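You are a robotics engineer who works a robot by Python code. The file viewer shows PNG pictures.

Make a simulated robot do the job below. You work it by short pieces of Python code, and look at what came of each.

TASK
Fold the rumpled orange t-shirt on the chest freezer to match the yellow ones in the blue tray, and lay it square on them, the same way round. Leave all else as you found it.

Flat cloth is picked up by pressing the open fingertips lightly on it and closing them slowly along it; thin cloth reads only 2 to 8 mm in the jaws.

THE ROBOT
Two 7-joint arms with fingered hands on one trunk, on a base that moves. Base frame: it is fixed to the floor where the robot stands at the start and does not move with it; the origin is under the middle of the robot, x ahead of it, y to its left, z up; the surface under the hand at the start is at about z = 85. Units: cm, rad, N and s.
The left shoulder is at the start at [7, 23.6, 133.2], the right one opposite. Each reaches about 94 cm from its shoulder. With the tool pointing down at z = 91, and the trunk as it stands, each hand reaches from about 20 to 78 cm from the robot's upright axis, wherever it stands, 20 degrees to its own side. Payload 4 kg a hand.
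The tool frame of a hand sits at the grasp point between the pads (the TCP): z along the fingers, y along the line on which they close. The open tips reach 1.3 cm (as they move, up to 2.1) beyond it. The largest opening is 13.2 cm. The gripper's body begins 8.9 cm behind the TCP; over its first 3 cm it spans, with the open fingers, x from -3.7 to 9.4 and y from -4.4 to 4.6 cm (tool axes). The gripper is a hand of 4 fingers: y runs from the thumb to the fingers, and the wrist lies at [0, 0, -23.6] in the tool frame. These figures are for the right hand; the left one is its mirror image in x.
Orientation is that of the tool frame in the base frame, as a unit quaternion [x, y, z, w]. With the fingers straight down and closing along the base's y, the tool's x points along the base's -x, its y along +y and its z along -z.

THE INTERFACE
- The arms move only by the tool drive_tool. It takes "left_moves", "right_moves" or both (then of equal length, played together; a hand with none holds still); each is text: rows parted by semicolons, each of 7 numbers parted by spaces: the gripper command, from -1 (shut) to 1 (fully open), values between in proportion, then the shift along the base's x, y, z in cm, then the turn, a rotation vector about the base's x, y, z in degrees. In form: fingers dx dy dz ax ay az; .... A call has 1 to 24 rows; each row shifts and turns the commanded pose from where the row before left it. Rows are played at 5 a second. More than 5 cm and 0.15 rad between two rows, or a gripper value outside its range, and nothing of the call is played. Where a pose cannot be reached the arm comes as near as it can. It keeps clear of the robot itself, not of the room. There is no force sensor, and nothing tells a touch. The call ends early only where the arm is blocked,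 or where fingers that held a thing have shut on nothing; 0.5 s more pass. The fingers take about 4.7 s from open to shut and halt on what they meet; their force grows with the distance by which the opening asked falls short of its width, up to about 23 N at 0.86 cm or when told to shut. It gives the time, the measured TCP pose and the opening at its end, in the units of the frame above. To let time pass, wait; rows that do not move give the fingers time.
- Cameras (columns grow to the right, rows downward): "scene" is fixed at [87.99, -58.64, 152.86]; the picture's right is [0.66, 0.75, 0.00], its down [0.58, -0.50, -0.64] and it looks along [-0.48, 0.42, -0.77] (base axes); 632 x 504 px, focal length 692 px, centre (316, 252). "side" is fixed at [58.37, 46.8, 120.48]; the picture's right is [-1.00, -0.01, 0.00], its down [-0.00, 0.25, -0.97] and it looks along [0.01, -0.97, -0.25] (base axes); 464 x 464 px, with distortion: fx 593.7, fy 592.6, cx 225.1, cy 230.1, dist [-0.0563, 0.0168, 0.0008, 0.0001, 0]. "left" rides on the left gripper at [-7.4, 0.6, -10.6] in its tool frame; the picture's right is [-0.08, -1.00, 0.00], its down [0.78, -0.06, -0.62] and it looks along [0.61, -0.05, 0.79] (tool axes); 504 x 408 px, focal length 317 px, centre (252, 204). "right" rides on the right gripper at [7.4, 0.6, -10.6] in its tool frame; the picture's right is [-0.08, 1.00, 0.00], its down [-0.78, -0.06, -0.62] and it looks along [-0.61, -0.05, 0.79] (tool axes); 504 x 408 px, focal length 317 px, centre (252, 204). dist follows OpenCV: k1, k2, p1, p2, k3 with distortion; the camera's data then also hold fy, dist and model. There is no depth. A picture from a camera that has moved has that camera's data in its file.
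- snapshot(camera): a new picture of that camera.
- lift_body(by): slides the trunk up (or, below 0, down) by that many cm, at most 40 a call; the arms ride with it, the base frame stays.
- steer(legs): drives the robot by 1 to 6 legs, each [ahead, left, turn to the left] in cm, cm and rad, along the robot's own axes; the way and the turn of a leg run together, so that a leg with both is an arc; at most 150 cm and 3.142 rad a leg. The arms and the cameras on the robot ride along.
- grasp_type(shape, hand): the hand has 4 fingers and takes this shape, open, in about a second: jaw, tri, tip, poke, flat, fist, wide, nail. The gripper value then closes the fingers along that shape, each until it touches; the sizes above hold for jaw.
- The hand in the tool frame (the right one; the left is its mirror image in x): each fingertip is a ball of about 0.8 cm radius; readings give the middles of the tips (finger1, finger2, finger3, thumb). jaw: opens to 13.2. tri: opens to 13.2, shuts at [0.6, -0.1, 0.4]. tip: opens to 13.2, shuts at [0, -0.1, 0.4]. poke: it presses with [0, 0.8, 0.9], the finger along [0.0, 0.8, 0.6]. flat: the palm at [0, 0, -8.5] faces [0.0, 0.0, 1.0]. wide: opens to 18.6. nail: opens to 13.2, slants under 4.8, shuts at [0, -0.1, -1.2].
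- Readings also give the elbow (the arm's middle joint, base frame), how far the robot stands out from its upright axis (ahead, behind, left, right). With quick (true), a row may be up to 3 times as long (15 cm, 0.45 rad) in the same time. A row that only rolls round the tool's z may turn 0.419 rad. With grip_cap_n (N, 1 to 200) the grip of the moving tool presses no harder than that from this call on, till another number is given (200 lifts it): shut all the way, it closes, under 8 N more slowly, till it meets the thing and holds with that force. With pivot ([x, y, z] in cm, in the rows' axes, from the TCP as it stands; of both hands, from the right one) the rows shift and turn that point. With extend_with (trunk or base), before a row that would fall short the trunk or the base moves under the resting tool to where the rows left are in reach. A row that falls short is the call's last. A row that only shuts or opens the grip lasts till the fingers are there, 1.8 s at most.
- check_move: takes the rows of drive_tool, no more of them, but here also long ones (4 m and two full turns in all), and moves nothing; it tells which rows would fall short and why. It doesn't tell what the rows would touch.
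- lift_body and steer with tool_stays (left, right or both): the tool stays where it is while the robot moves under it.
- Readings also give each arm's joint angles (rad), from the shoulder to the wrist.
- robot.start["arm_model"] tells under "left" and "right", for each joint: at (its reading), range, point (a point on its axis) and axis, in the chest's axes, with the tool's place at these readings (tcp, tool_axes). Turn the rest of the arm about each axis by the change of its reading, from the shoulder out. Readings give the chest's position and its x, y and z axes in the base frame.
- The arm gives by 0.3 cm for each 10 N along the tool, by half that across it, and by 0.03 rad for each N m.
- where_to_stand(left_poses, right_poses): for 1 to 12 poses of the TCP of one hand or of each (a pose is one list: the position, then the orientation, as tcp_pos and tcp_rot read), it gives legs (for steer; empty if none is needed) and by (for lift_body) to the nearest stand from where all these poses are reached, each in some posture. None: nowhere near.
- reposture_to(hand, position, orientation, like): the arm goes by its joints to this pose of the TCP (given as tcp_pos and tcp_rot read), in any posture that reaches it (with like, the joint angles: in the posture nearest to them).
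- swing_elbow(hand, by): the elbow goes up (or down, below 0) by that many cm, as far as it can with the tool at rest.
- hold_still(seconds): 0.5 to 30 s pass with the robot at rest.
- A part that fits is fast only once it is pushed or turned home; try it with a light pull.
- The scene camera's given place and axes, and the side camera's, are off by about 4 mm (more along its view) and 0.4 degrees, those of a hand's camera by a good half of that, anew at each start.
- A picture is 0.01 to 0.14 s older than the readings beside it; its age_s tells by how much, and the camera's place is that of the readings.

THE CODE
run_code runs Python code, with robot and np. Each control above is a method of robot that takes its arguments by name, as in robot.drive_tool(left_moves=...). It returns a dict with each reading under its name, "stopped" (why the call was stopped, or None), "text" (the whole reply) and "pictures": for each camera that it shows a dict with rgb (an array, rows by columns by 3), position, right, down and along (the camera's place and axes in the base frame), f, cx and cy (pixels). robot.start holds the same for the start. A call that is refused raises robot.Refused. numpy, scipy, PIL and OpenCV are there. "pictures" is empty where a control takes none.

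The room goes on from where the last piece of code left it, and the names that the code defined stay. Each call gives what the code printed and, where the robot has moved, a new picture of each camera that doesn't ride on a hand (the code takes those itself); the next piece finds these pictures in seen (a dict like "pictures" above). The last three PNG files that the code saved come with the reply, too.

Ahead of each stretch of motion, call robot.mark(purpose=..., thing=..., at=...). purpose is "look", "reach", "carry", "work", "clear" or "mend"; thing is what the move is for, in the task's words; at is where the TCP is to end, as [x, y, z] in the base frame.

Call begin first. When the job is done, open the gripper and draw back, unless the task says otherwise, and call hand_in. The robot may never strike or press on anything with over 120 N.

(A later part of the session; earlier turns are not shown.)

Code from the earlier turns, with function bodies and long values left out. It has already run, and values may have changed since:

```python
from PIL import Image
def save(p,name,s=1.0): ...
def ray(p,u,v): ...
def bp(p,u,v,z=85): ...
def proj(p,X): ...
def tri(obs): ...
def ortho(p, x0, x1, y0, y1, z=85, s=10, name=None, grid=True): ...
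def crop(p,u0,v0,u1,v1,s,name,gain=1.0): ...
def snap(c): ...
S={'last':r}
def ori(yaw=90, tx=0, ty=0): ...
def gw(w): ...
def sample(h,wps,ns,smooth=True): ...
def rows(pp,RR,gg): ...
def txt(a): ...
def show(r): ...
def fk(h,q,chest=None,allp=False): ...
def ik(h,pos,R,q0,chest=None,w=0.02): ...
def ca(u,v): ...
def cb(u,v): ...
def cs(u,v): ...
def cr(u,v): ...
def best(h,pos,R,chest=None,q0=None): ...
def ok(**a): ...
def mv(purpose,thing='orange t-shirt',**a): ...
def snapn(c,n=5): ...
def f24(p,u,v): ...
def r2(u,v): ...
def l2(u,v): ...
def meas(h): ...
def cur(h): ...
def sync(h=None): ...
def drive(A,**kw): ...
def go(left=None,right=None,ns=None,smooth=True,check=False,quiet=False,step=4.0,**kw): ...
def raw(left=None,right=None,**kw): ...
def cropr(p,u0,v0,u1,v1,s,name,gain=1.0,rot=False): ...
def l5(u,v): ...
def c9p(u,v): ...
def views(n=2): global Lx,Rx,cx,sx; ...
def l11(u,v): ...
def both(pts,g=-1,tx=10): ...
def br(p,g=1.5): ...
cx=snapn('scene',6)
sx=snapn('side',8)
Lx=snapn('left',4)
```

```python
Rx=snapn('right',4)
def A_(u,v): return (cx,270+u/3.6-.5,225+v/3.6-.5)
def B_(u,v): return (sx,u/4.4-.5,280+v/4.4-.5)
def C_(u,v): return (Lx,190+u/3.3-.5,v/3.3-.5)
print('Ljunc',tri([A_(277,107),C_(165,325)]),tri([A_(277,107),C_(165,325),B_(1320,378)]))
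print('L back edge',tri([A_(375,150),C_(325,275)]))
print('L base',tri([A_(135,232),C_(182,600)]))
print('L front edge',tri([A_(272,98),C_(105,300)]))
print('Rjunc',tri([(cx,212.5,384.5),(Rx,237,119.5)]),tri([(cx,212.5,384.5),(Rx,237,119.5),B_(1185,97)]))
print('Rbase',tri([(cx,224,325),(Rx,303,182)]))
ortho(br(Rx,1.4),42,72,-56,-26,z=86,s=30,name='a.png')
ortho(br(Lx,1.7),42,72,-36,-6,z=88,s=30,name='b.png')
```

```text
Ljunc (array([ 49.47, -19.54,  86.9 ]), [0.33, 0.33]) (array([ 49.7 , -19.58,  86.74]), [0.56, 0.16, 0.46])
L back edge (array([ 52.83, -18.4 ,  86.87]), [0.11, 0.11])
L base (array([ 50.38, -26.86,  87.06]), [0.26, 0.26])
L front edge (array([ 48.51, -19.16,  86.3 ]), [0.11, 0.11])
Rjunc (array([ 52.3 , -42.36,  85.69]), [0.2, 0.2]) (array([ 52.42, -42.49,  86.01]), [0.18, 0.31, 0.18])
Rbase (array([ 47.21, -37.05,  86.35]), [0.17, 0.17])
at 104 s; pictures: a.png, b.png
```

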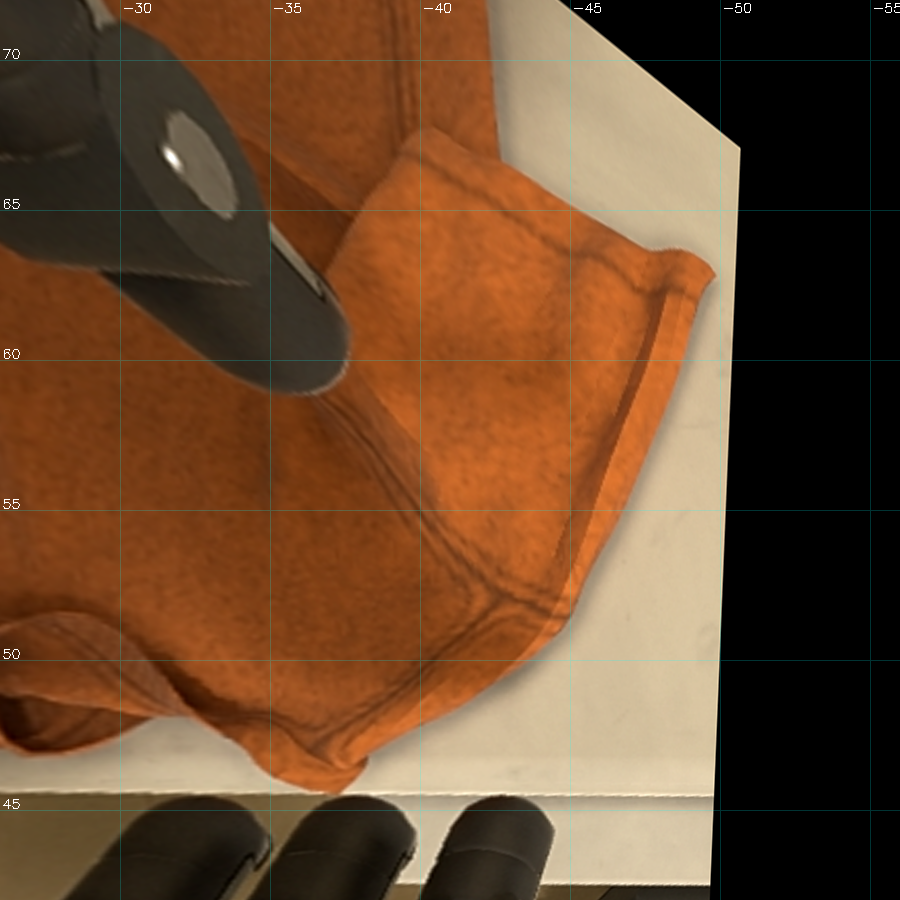

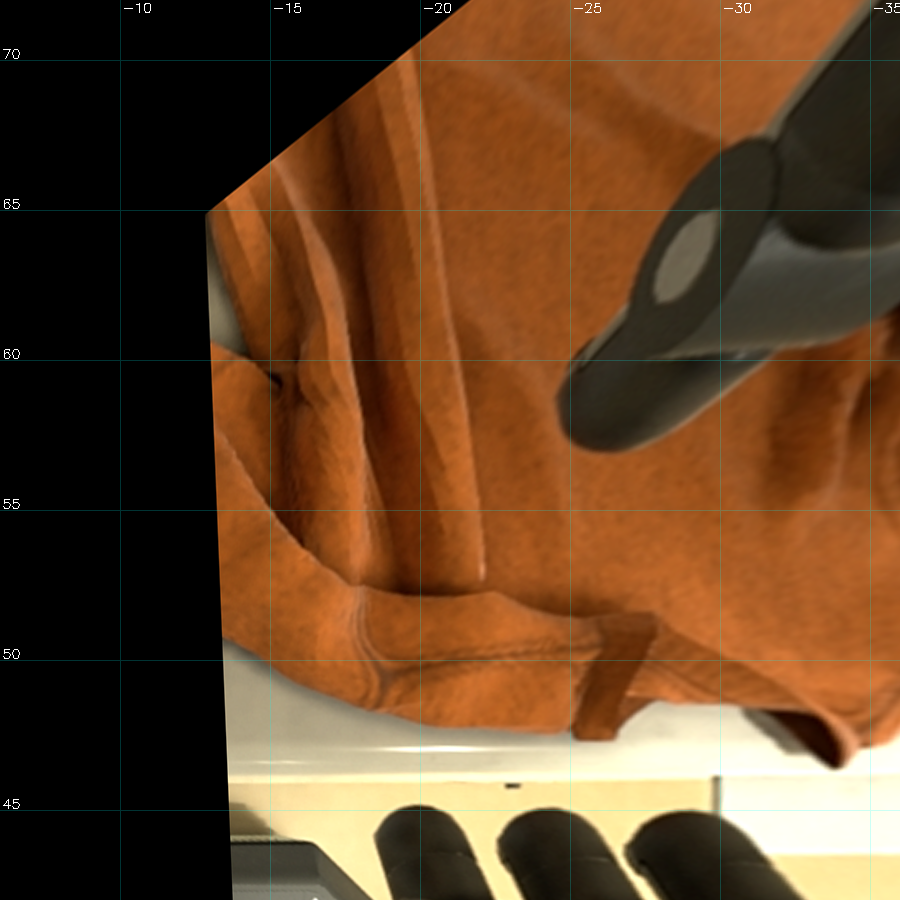

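```python
print('Lcuff corner',tri([A_(655,105),B_(1080,608)]),tri([A_(685,268),B_(872,520)]))
print('Rcuff corner',tri([(cx,226,503),(Rx,62.5,12)]),bp(Rx,62.5,12,85.3))
mv('reach',left=[([55.5,-11,93],ori(32),gw(4.5))],right=[([60.8,-48,93],ori(158),gw(4.5))],ns=[10])
views(3)
ortho(br(Rx,1.4),48,72,-60,-36,z=85.6,s=30,name='a.png')
ortho(br(Lx,1.7),44,68,-24,0,z=86,s=30,name='b.png')
```

```text
Lcuff corner (array([57.09, -9.02, 85.8 ]), [0.08, 0.08]) (array([ 62.37, -13.44,  85.58]), [0.09, 0.09])
Rcuff corner (array([ 63.64, -49.3 ,  85.05]), [0.26, 0.26]) [ 63.4  -49.63  85.3 ]
left [55.39, -10.94, 92.95] [-0.276, 0.961, -0.004, -0.001] w 4.46 j [1.648, 0.733, -2.173, 1.923, -1.021, -0.129, -1.447] el [44.58, 11.0, 139.3]
right [60.83, -48.05, 93.06] [0.981, -0.192, -0.002, -0.001] w 4.42 j [1.662, 0.415, -2.187, 1.688, -0.983, 0.019, -1.506] el [49.59, -69.21, 140.1]
stopped None t 106.5 chest [10.41, -33.82, 138.94]
at 106 s; pictures: scene, side, l.png, a.png, b.png
```

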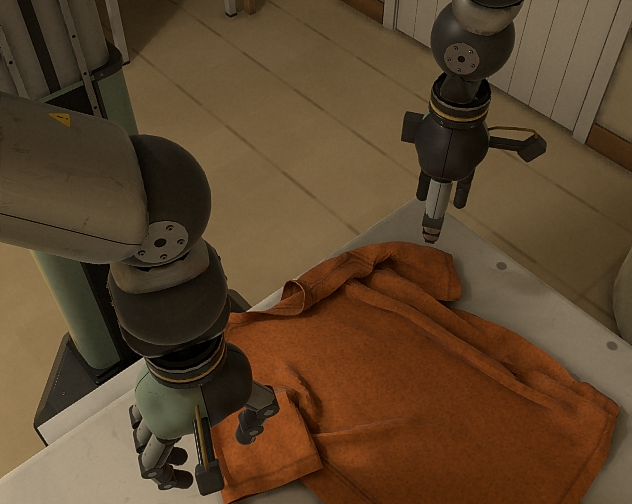

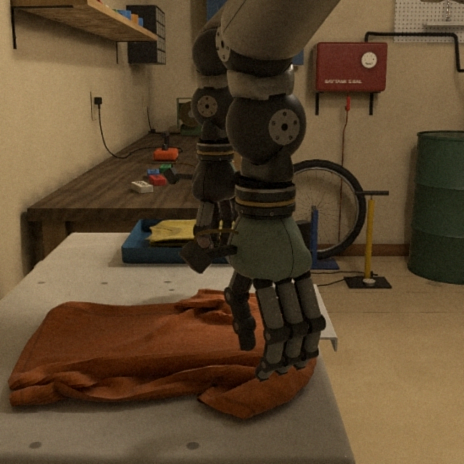

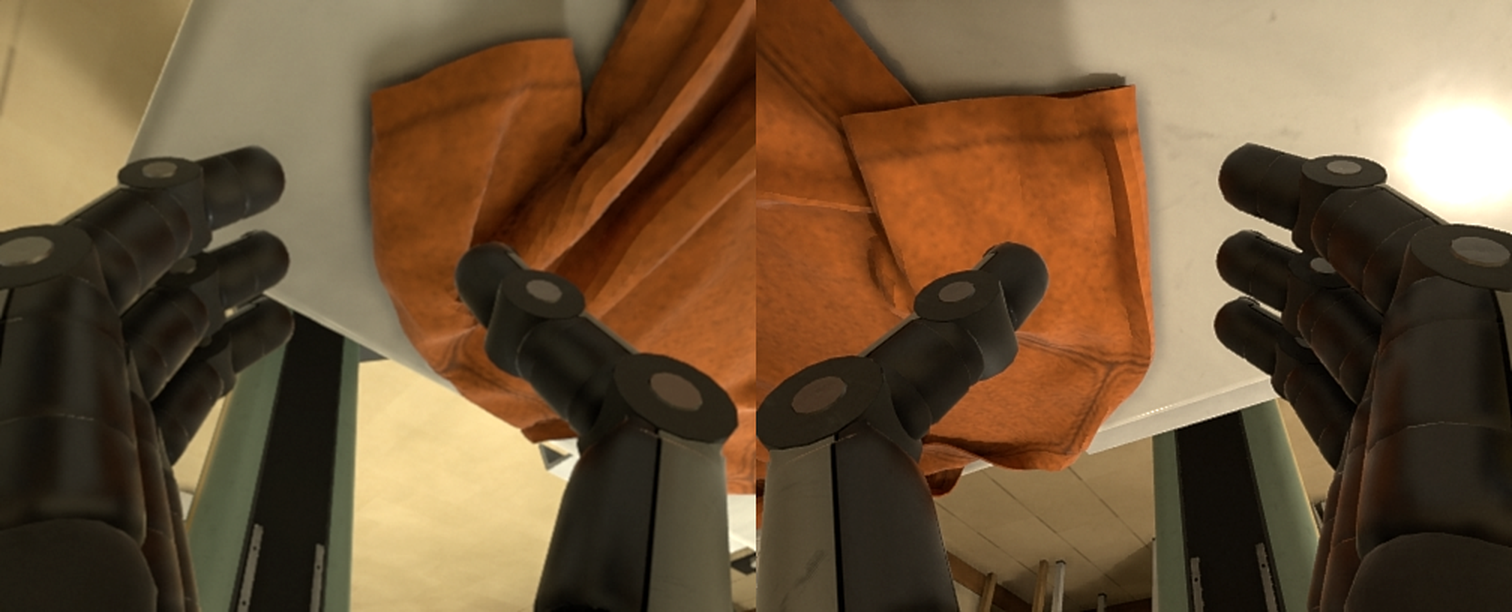

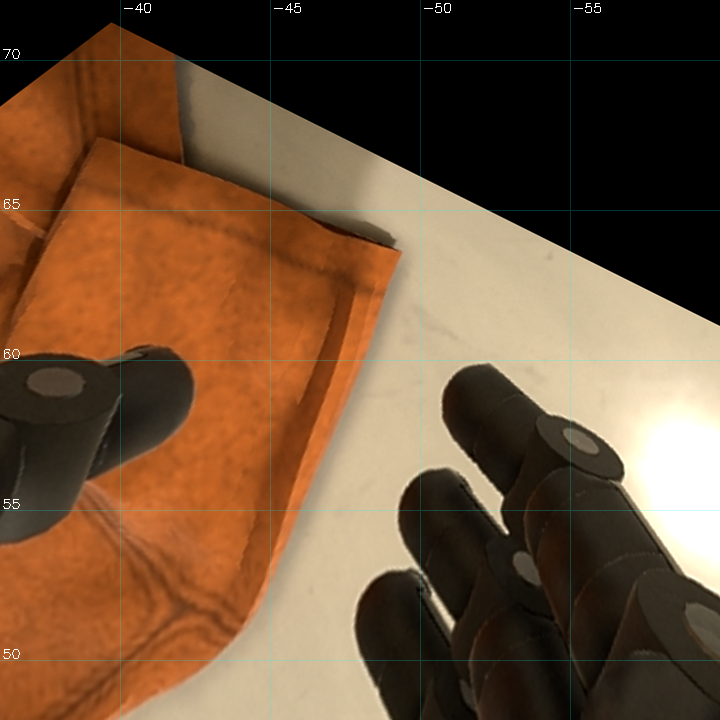

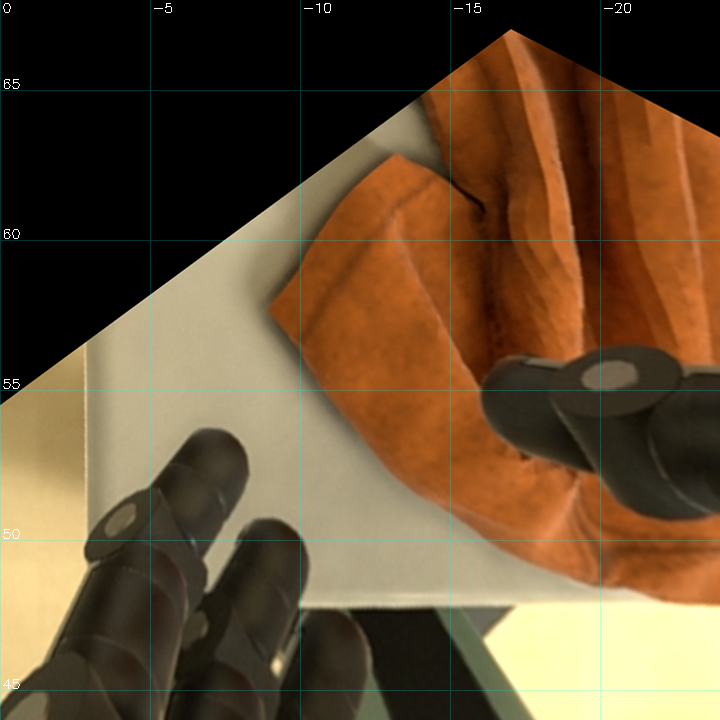

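```python
def close(hs,w0,dz=0):
    ws=list(np.arange(w0-0.9,1.25,-0.8))
    a=[[gw(w),0,0,0,0,0,0] for w in ws]+[[-1,0,0,dz,0,0,0],[-1,0,0,0,0,0,0]]
    r=raw(**{h:a for h in hs})
    for h in hs: print(h,r[h+'_fingertips'])
    return r
mv('reach',left=[([56,-11.2,88.2],ori(34),gw(4.4)),([56.1,-11.3,86.25],ori(34),gw(4.4))],right=[([61.5,-47.6,88.2],ori(158),gw(4.4)),([61.6,-47.5,86.25],ori(158),gw(4.4))],ns=[2,3])
print(S['last']['left_fingertips'],S['last']['right_fingertips'])
views(1);Image.open('l.png').save('a.png')
```

```text
left [55.98, -11.31, 86.6] [-0.291, 0.957, -0.005, 0.0] w 4.46 j [1.497, 0.665, -2.194, 1.759, -0.906, -0.173, -1.496] el [45.69, 9.0, 135.39]
right [61.53, -47.51, 86.4] [0.981, -0.192, -0.001, -0.004] w 4.37 j [1.491, 0.36, -2.18, 1.503, -0.923, -0.033, -1.602] el [50.0, -67.3, 134.9]
stopped None t 107.9 chest [10.21, -33.84, 139.31]
[[-2.36, 2.89, 0.47], [-0.04, 3.04, 0.47], [2.28, 2.97, 0.5], [-0.01, -3.06, 0.32]] [[2.25, 3.03, 0.55], [-0.01, 3.01, 0.51], [-2.32, 2.97, 0.61], [0.0, -3.05, 0.27]]
at 108 s; pictures: scene, side, l.png, a.png
```

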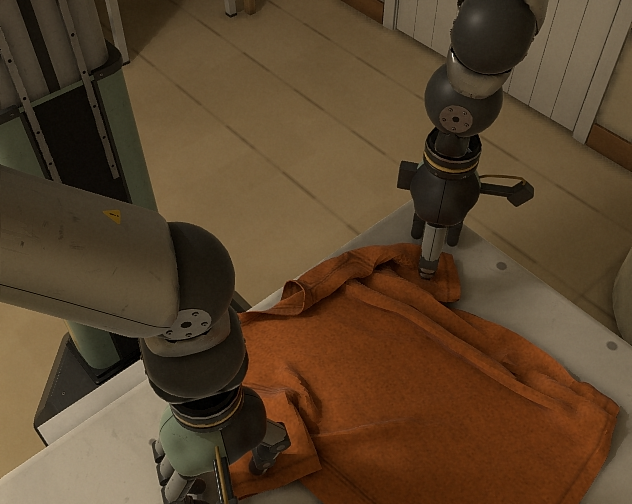

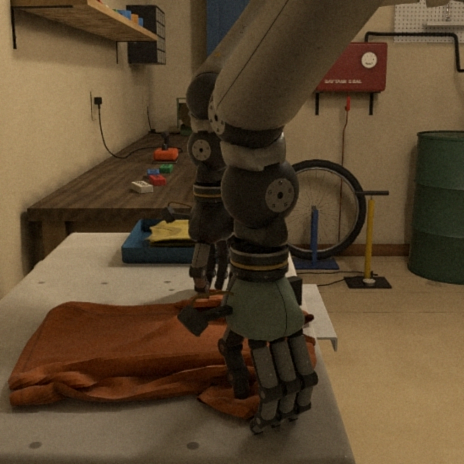

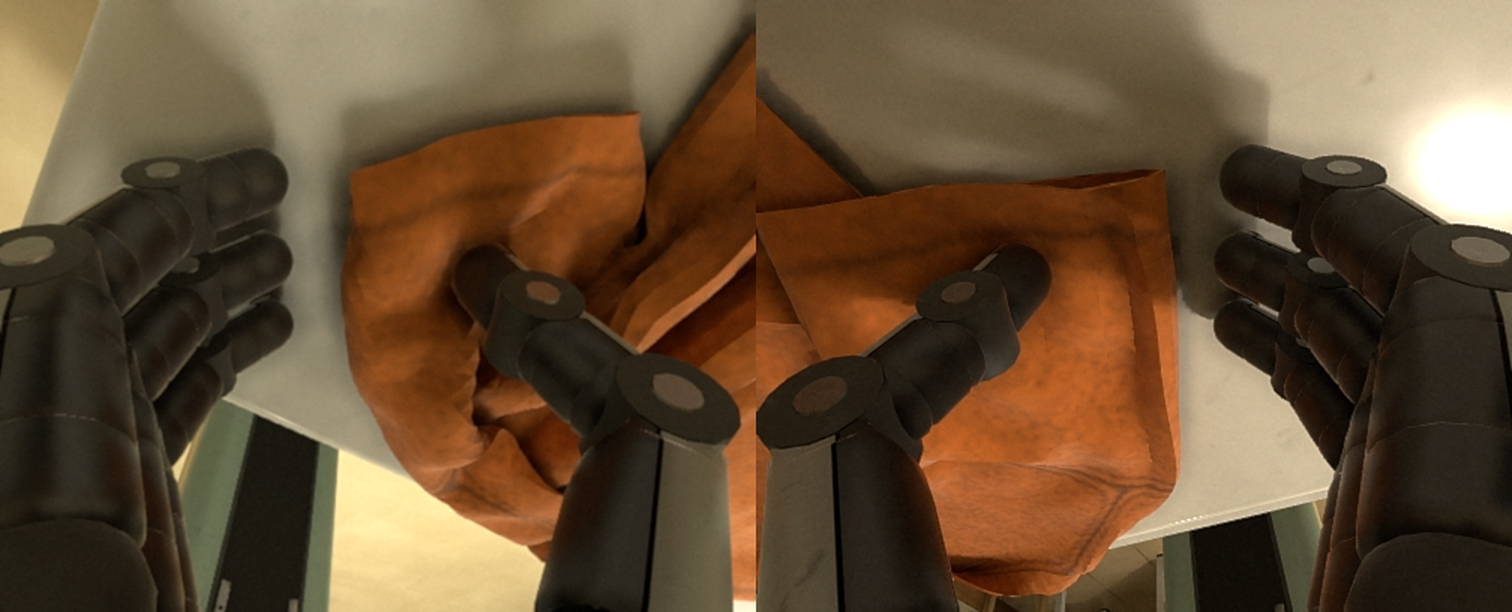

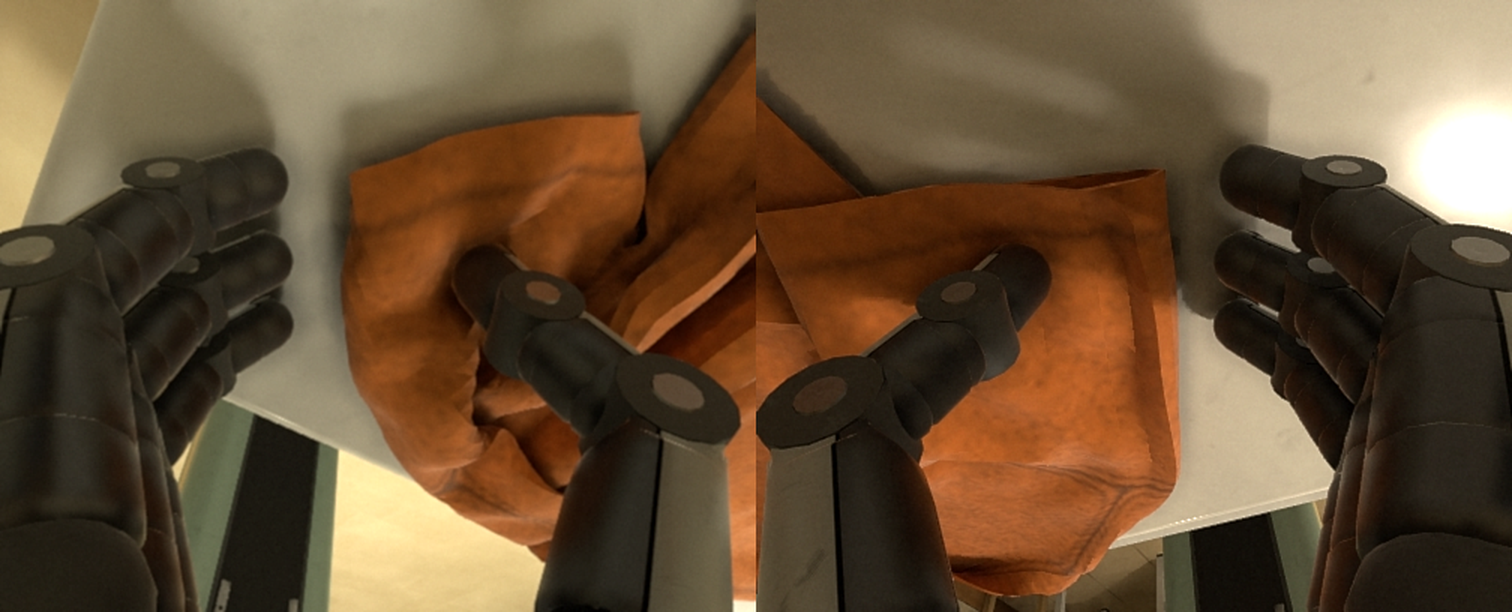

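```python
ws=[3.5,2.7,1.9]
r=raw(left=[[gw(w),0,0,0,0,0,0] for w in ws]+[[-1,0,0,0,0,0,0]]*2,right=[[gw(3.5),0,0,-0.15,0,0,0]]+[[gw(w),0,0,0,0,0,0] for w in ws[1:]]+[[-1,0,0,0,0,0,0]]*2)
print(r['left_fingertips'],r['right_fingertips'])
views(1);Image.open('l.png').save('a.png')
mv('work',left=[([55,-10.3,90],ori(40),-1)],right=[([60.5,-49.5,90],ori(150),-1)],ns=[4])
views(2)
```

```text
left [56.04, -11.33, 86.41] [-0.291, 0.957, -0.003, -0.002] w 0.9 j [1.496, 0.656, -2.194, 1.752, -0.911, -0.171, -1.494] el [45.79, 8.78, 135.29]
right [61.56, -47.49, 86.23] [0.981, -0.193, -0.001, -0.002] w 0.89 j [1.489, 0.358, -2.182, 1.499, -0.923, -0.033, -1.602] el [50.0, -67.3, 134.79]
stopped None t 109.9 chest [10.33, -33.81, 139.29]
[[-2.29, 0.41, 0.09], [-0.04, 1.35, 0.37], [2.31, 0.21, 0.07], [-0.05, -0.47, -0.12]] [[2.31, 0.35, 0.09], [-0.02, 1.36, 0.34], [-2.38, 0.29, 0.13], [-0.04, -0.35, -0.23]]
left [54.88, -10.3, 89.98] [-0.339, 0.941, -0.002, 0.001] w 0.09 j [1.559, 0.737, -2.166, 1.874, -0.986, -0.183, -1.361] el [44.4, 11.0, 137.19]
right [60.44, -49.61, 90.04] [0.966, -0.259, -0.002, -0.001] w 0.0 j [1.553, 0.463, -2.138, 1.642, -0.993, -0.054, -1.452] el [49.0, -70.6, 137.1]
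stopped None t 111.2 chest [10.37, -33.82, 139.27]
at 112 s; pictures: scene, side, a.png, l.png
```

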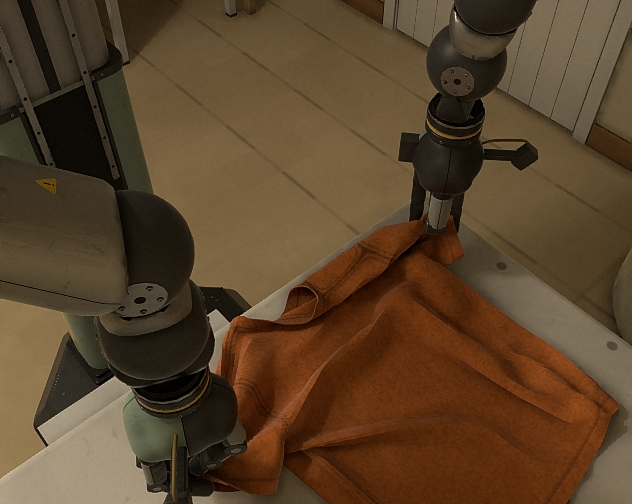

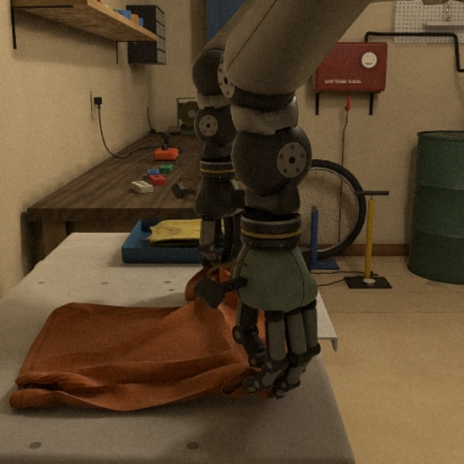

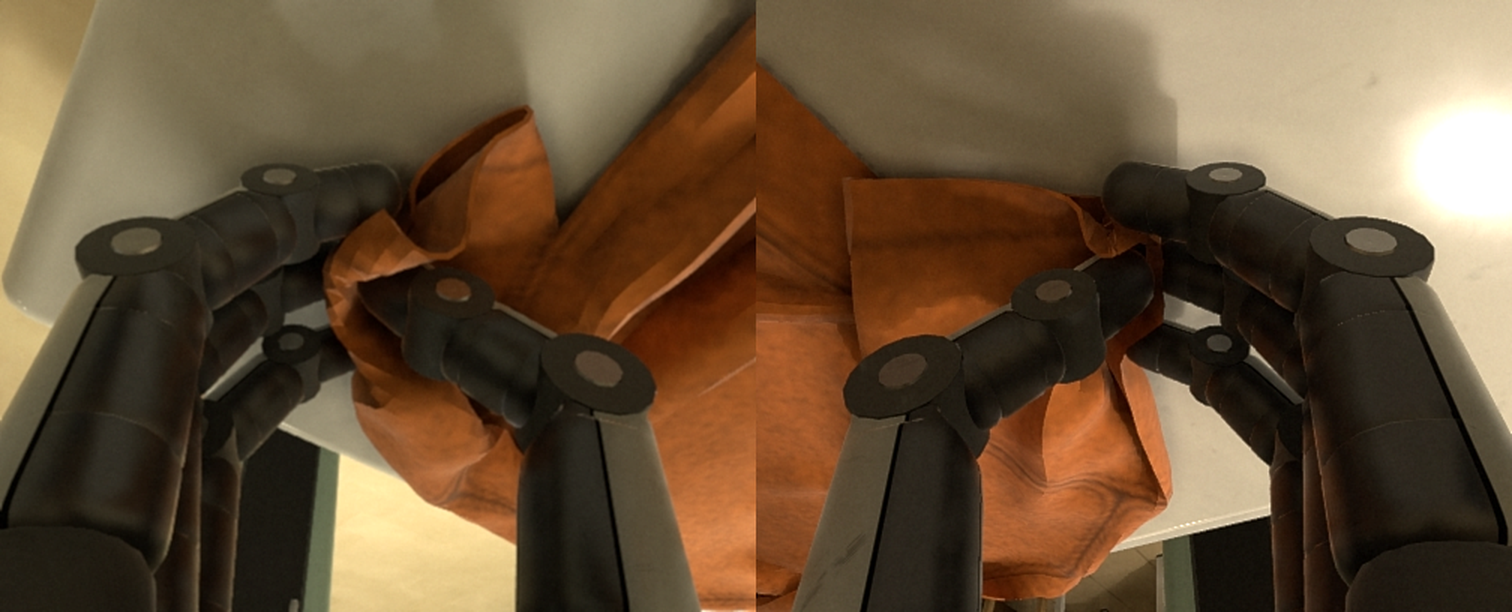

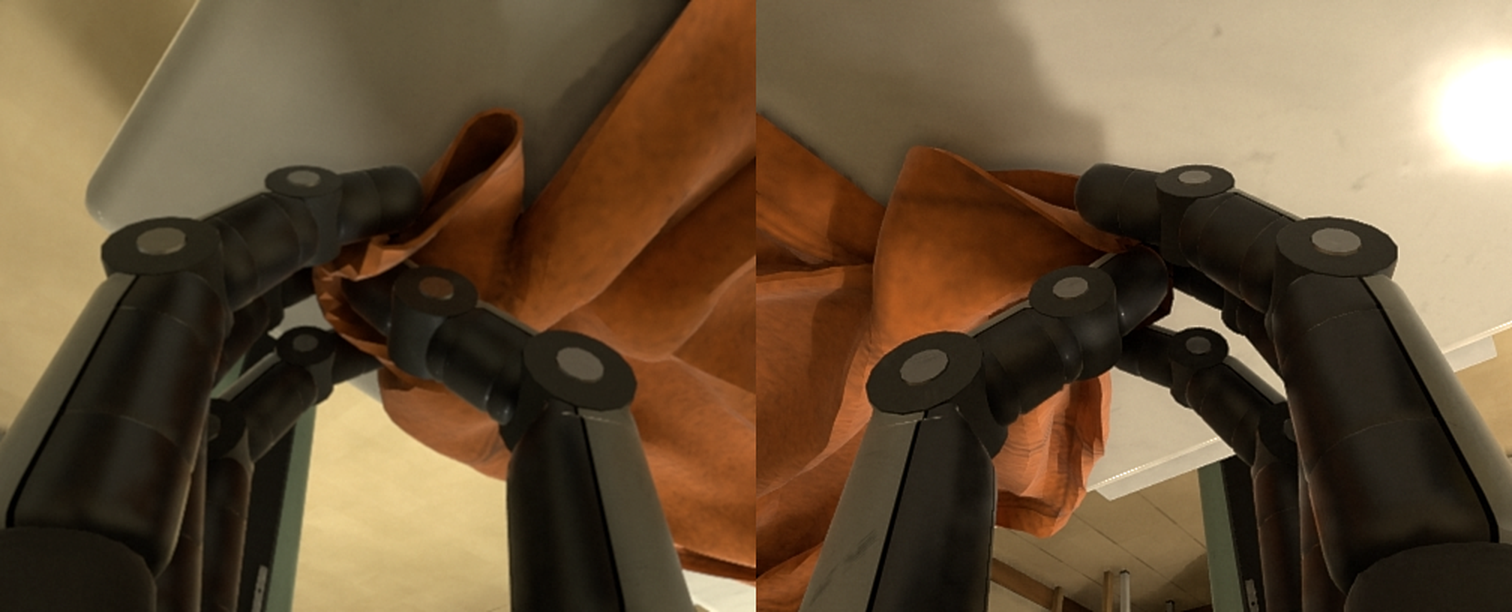

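```python
ortho(br(cx),42,92,-60,0,z=86.5,s=18,name='a.png');crop(sx,0,270,330,430,4.2,'b.png',1.8)
```

```text
at 112 s; pictures: a.png, b.png
```

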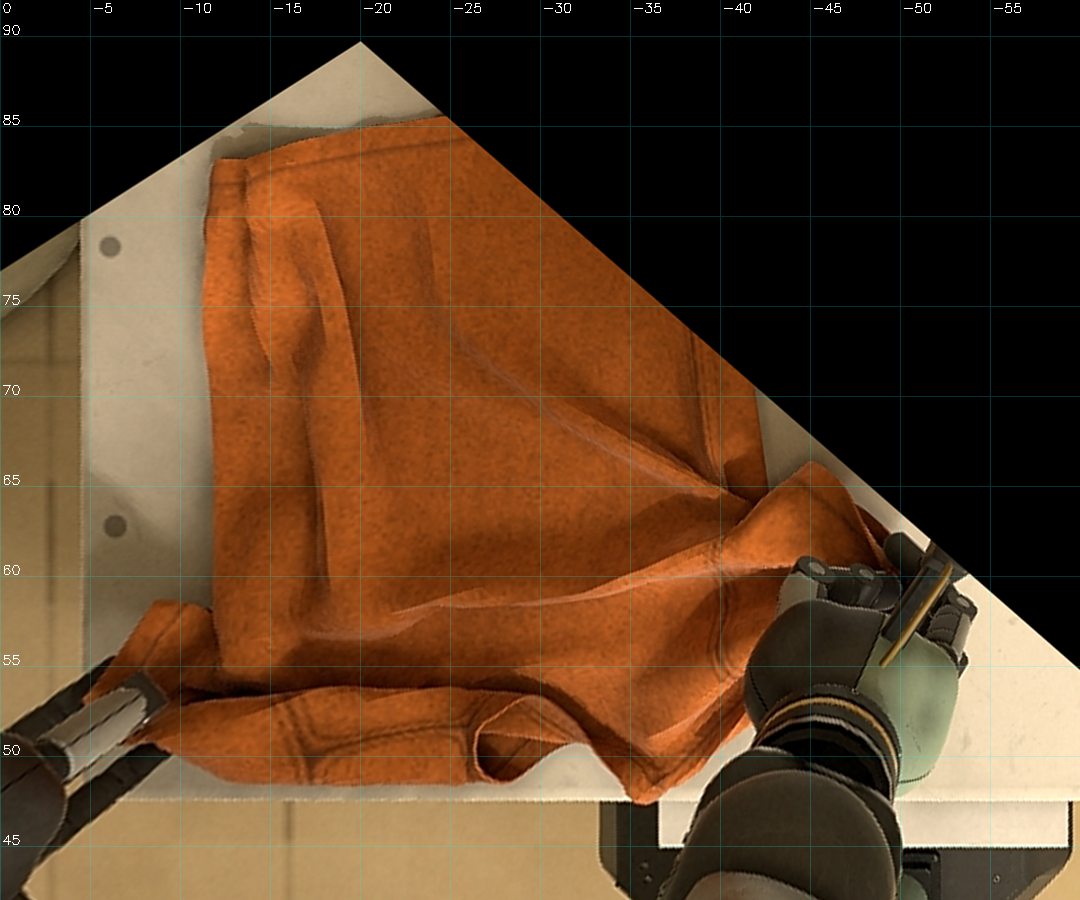

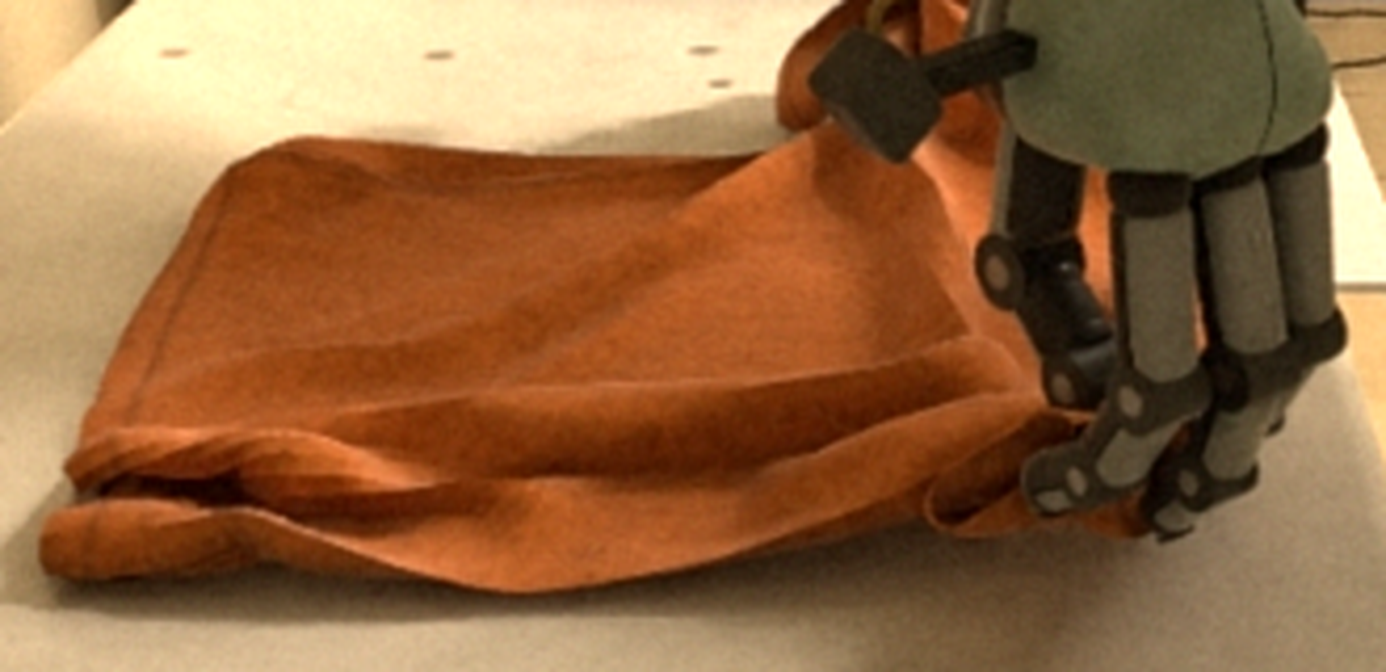

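```python
mv('work',left=[([51.5,-10.3,92],ori(72),-1)],right=[([55,-53.3,92],ori(115),-1)],ns=[7])
views(2)
ortho(br(cx),42,92,-60,0,z=86.5,s=18,name='a.png');crop(sx,0,270,330,430,4.2,'b.png',1.8)
```

```text
left [51.39, -10.24, 92.0] [-0.588, 0.809, -0.003, 0.0] w 0.0 j [1.534, 0.827, -2.082, 2.021, -1.079, -0.253, -0.744] el [42.4, 13.3, 136.79]
right [54.94, -53.37, 91.97] [0.843, -0.538, -0.001, 0.0] w 0.0 j [1.532, 0.665, -2.054, 1.888, -1.093, -0.182, -0.822] el [45.81, -76.67, 136.7]
stopped None t 114.0 chest [10.39, -33.84, 139.26]
at 114 s; pictures: scene, side, l.png, a.png, b.png
```

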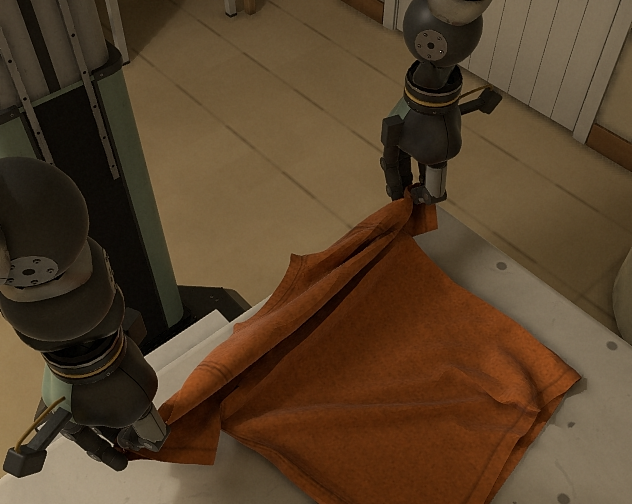

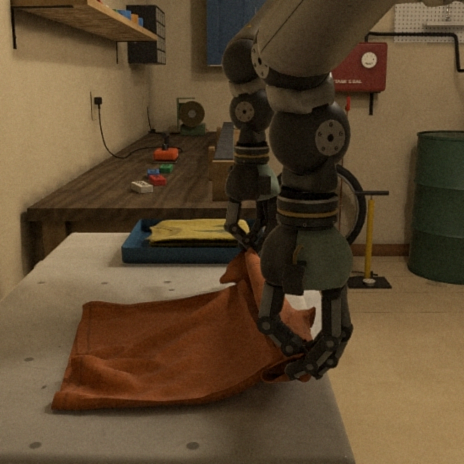

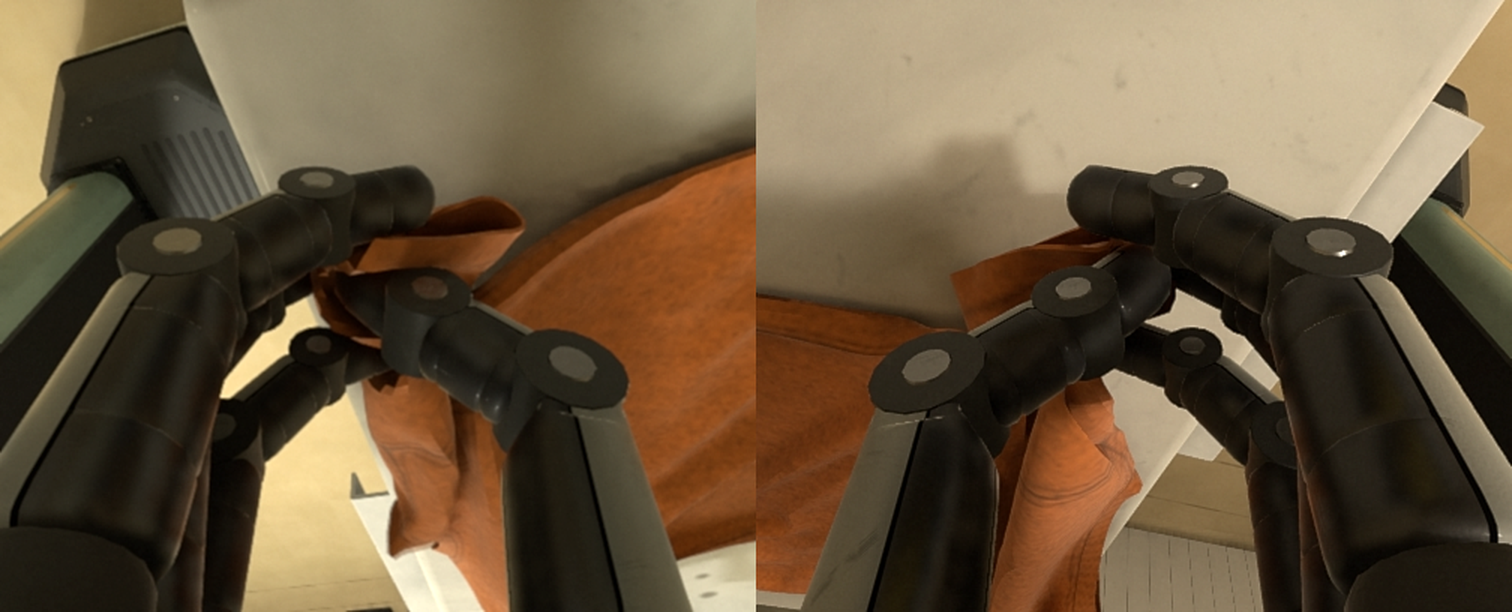

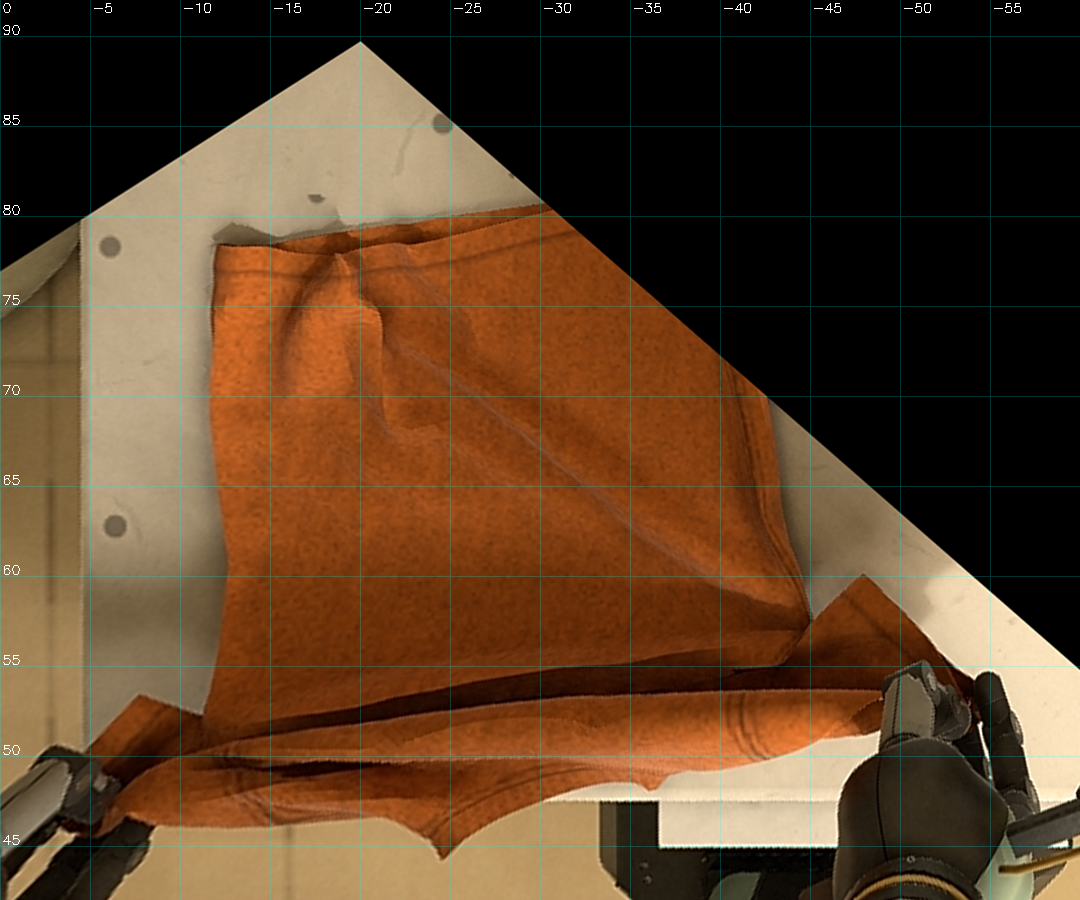

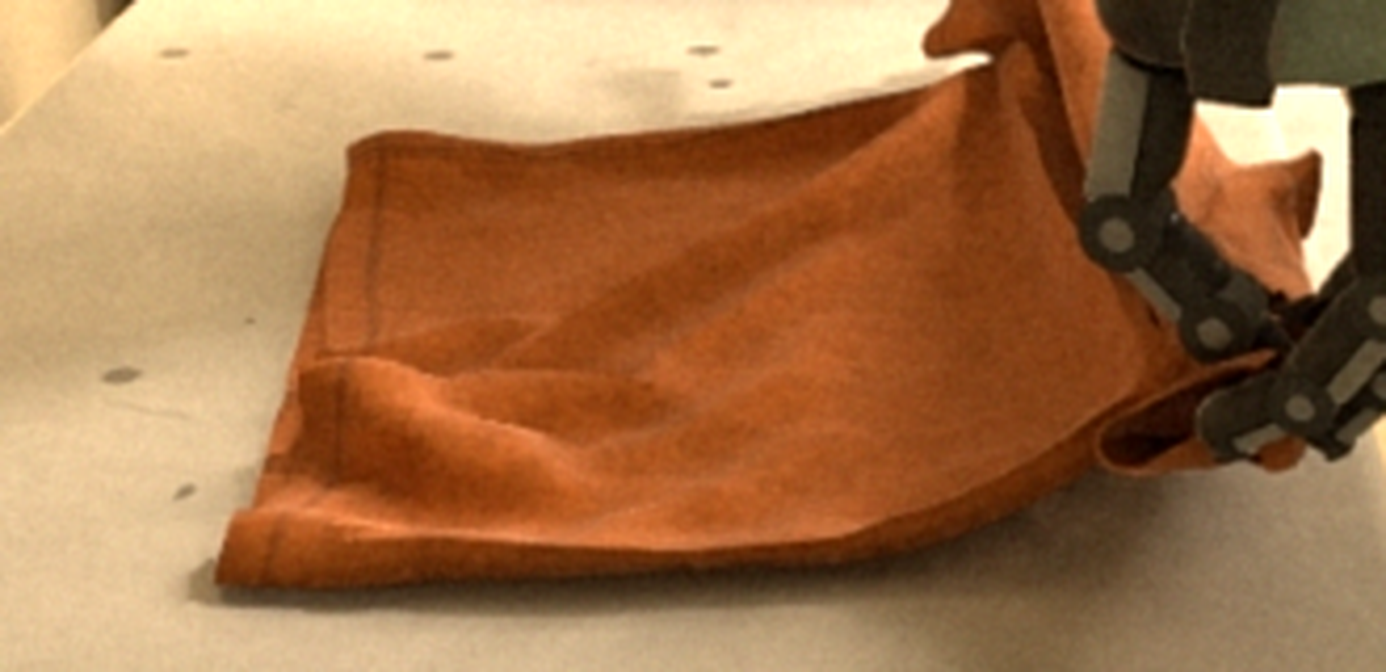

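```python
mv('work',left=[([52,-10.6,87.4],ori(62),-1)],right=[([53.5,-53.2,87.4],ori(120),-1)],ns=[4])
robot.mark(purpose="clear",thing="orange t-shirt",at=[55,-54,95])
r=raw(left=[[gw(3.5),0,0,0,0,0,0]],right=[[gw(3.5),0,0,0,0,0,0]])
mv('reach',left=[([52,-9.8,92],ori(62),gw(4.5)),([60,-10,97],ori(60),gw(5)),([72,-12,97],ori(55),gw(5))],right=[([53.5,-54,92],ori(120),gw(4.5)),([62,-53,97],ori(122),gw(5)),([74,-47,97],ori(125),gw(5))],ns=[3,3,5])
views(3)
ortho(br(cx),42,92,-60,0,z=86,s=18,name='a.png');crop(sx,0,270,330,430,4.2,'b.png',1.8)
```

```text
left [51.84, -10.6, 87.42] [-0.513, 0.858, -0.003, 0.001] w 0.0 j [1.452, 0.768, -2.121, 1.913, -0.984, -0.286, -0.977] el [43.39, 11.8, 134.38]
right [53.33, -53.28, 87.37] [0.866, -0.5, 0.002, -0.001] w 0.0 j [1.459, 0.637, -2.119, 1.854, -0.993, -0.255, -0.929] el [46.0, -76.01, 134.29]
stopped None t 115.9 chest [10.38, -33.86, 139.16]
left [51.84, -10.59, 87.45] [-0.514, 0.858, -0.003, 0.001] w 3.46 j [1.452, 0.77, -2.121, 1.913, -0.984, -0.286, -0.977] el [43.4, 11.89, 134.4]
right [53.35, -53.29, 87.42] [0.866, -0.5, 0.002, -0.001] w 3.49 j [1.461, 0.637, -2.117, 1.854, -0.995, -0.253, -0.929] el [46.0, -76.01, 134.29]
stopped None t 117.0 chest [10.37, -33.85, 139.16]
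left [71.87, -11.99, 97.03] [-0.459, 0.888, -0.003, 0.0] w 4.94 j [1.613, 0.466, -2.04, 1.265, -1.141, 0.166, -1.358] el [49.31, 2.68, 139.49]
right [73.82, -47.0, 97.07] [0.886, -0.463, 0.002, -0.001] w 4.9 j [1.592, 0.223, -2.046, 1.079, -1.154, 0.229, -1.281] el [51.3, -62.52, 138.81]
stopped None t 119.8 chest [10.5, -33.82, 139.47]
at 120 s; pictures: scene, side, l.png, a.png, b.png
```

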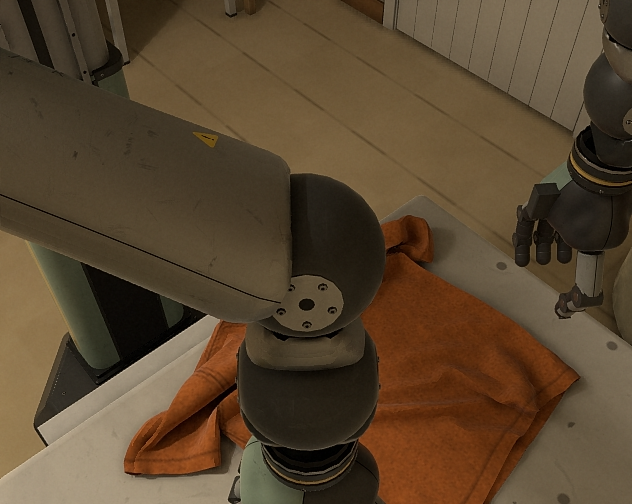

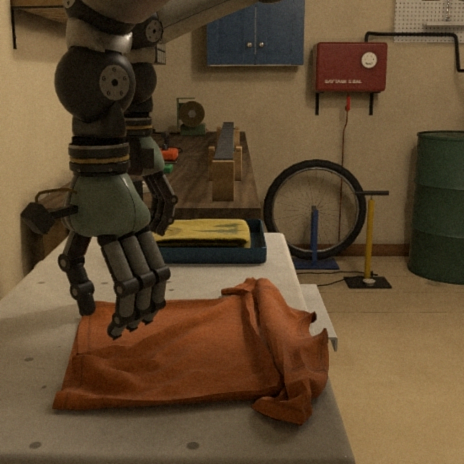

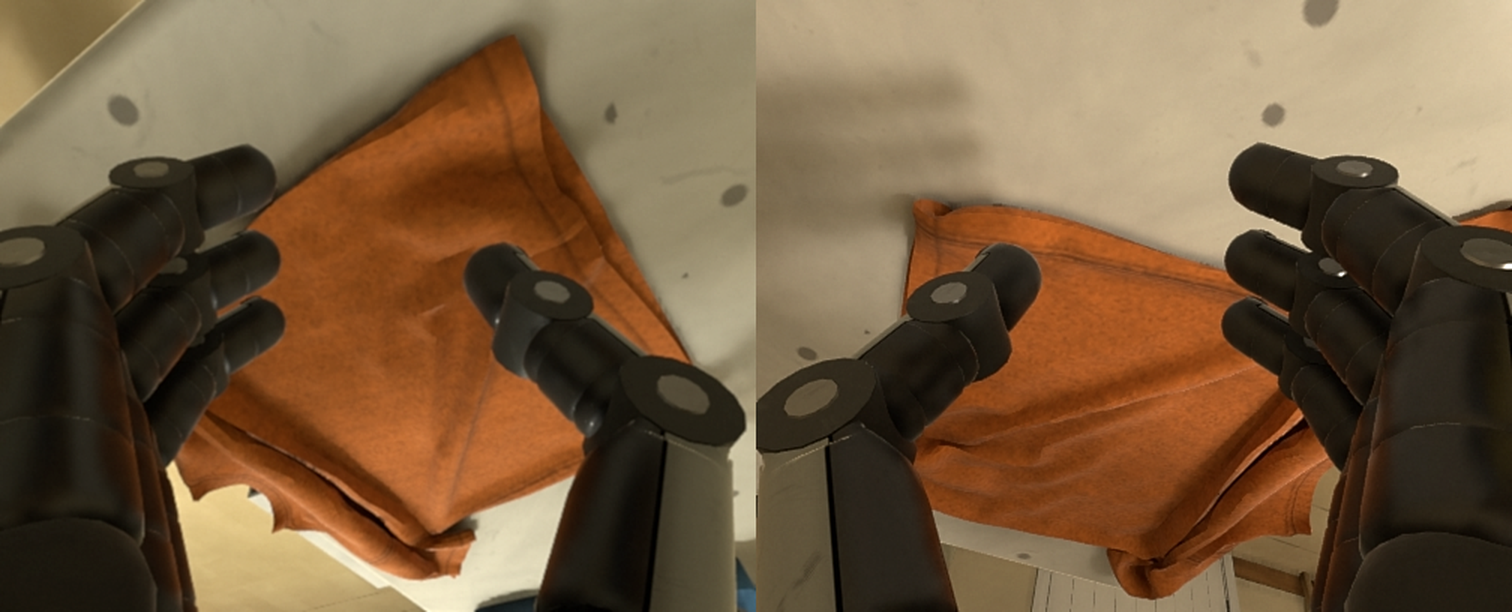

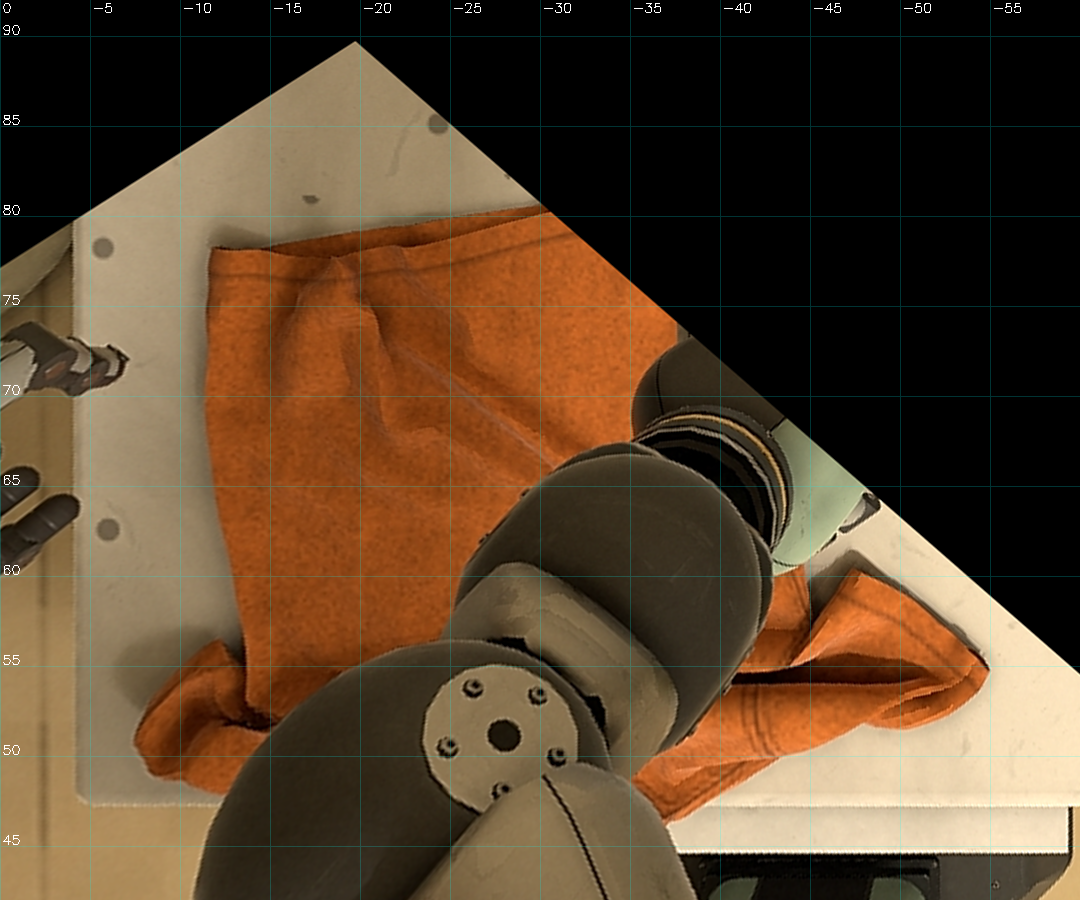

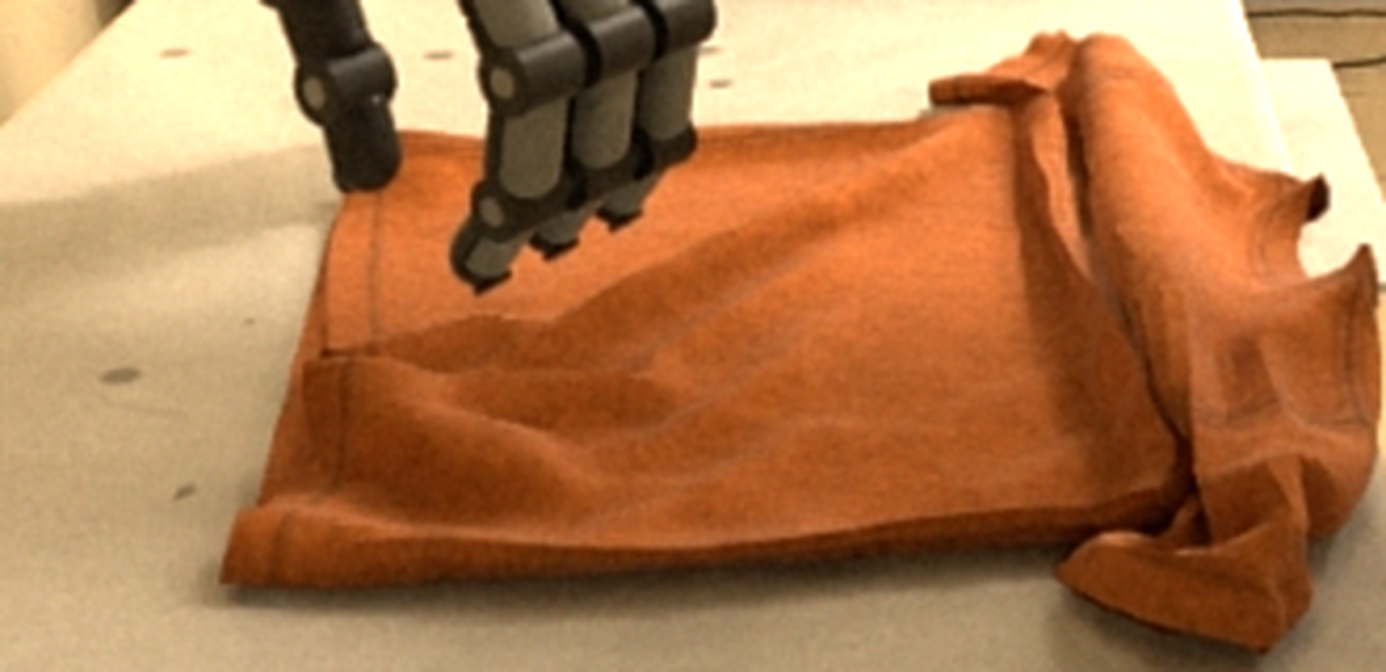

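```python
ortho(br(Rx,1.4),62,90,-52,-24,z=85.8,s=30,name='a.png')
ortho(br(Lx,1.7),62,90,-32,-4,z=85.8,s=30,name='b.png')
sx=snapn('side',8);crop(sx,40,370,300,425,5.5,'c.png',2.6)
```

```text
at 120 s; pictures: a.png, b.png, c.png
```

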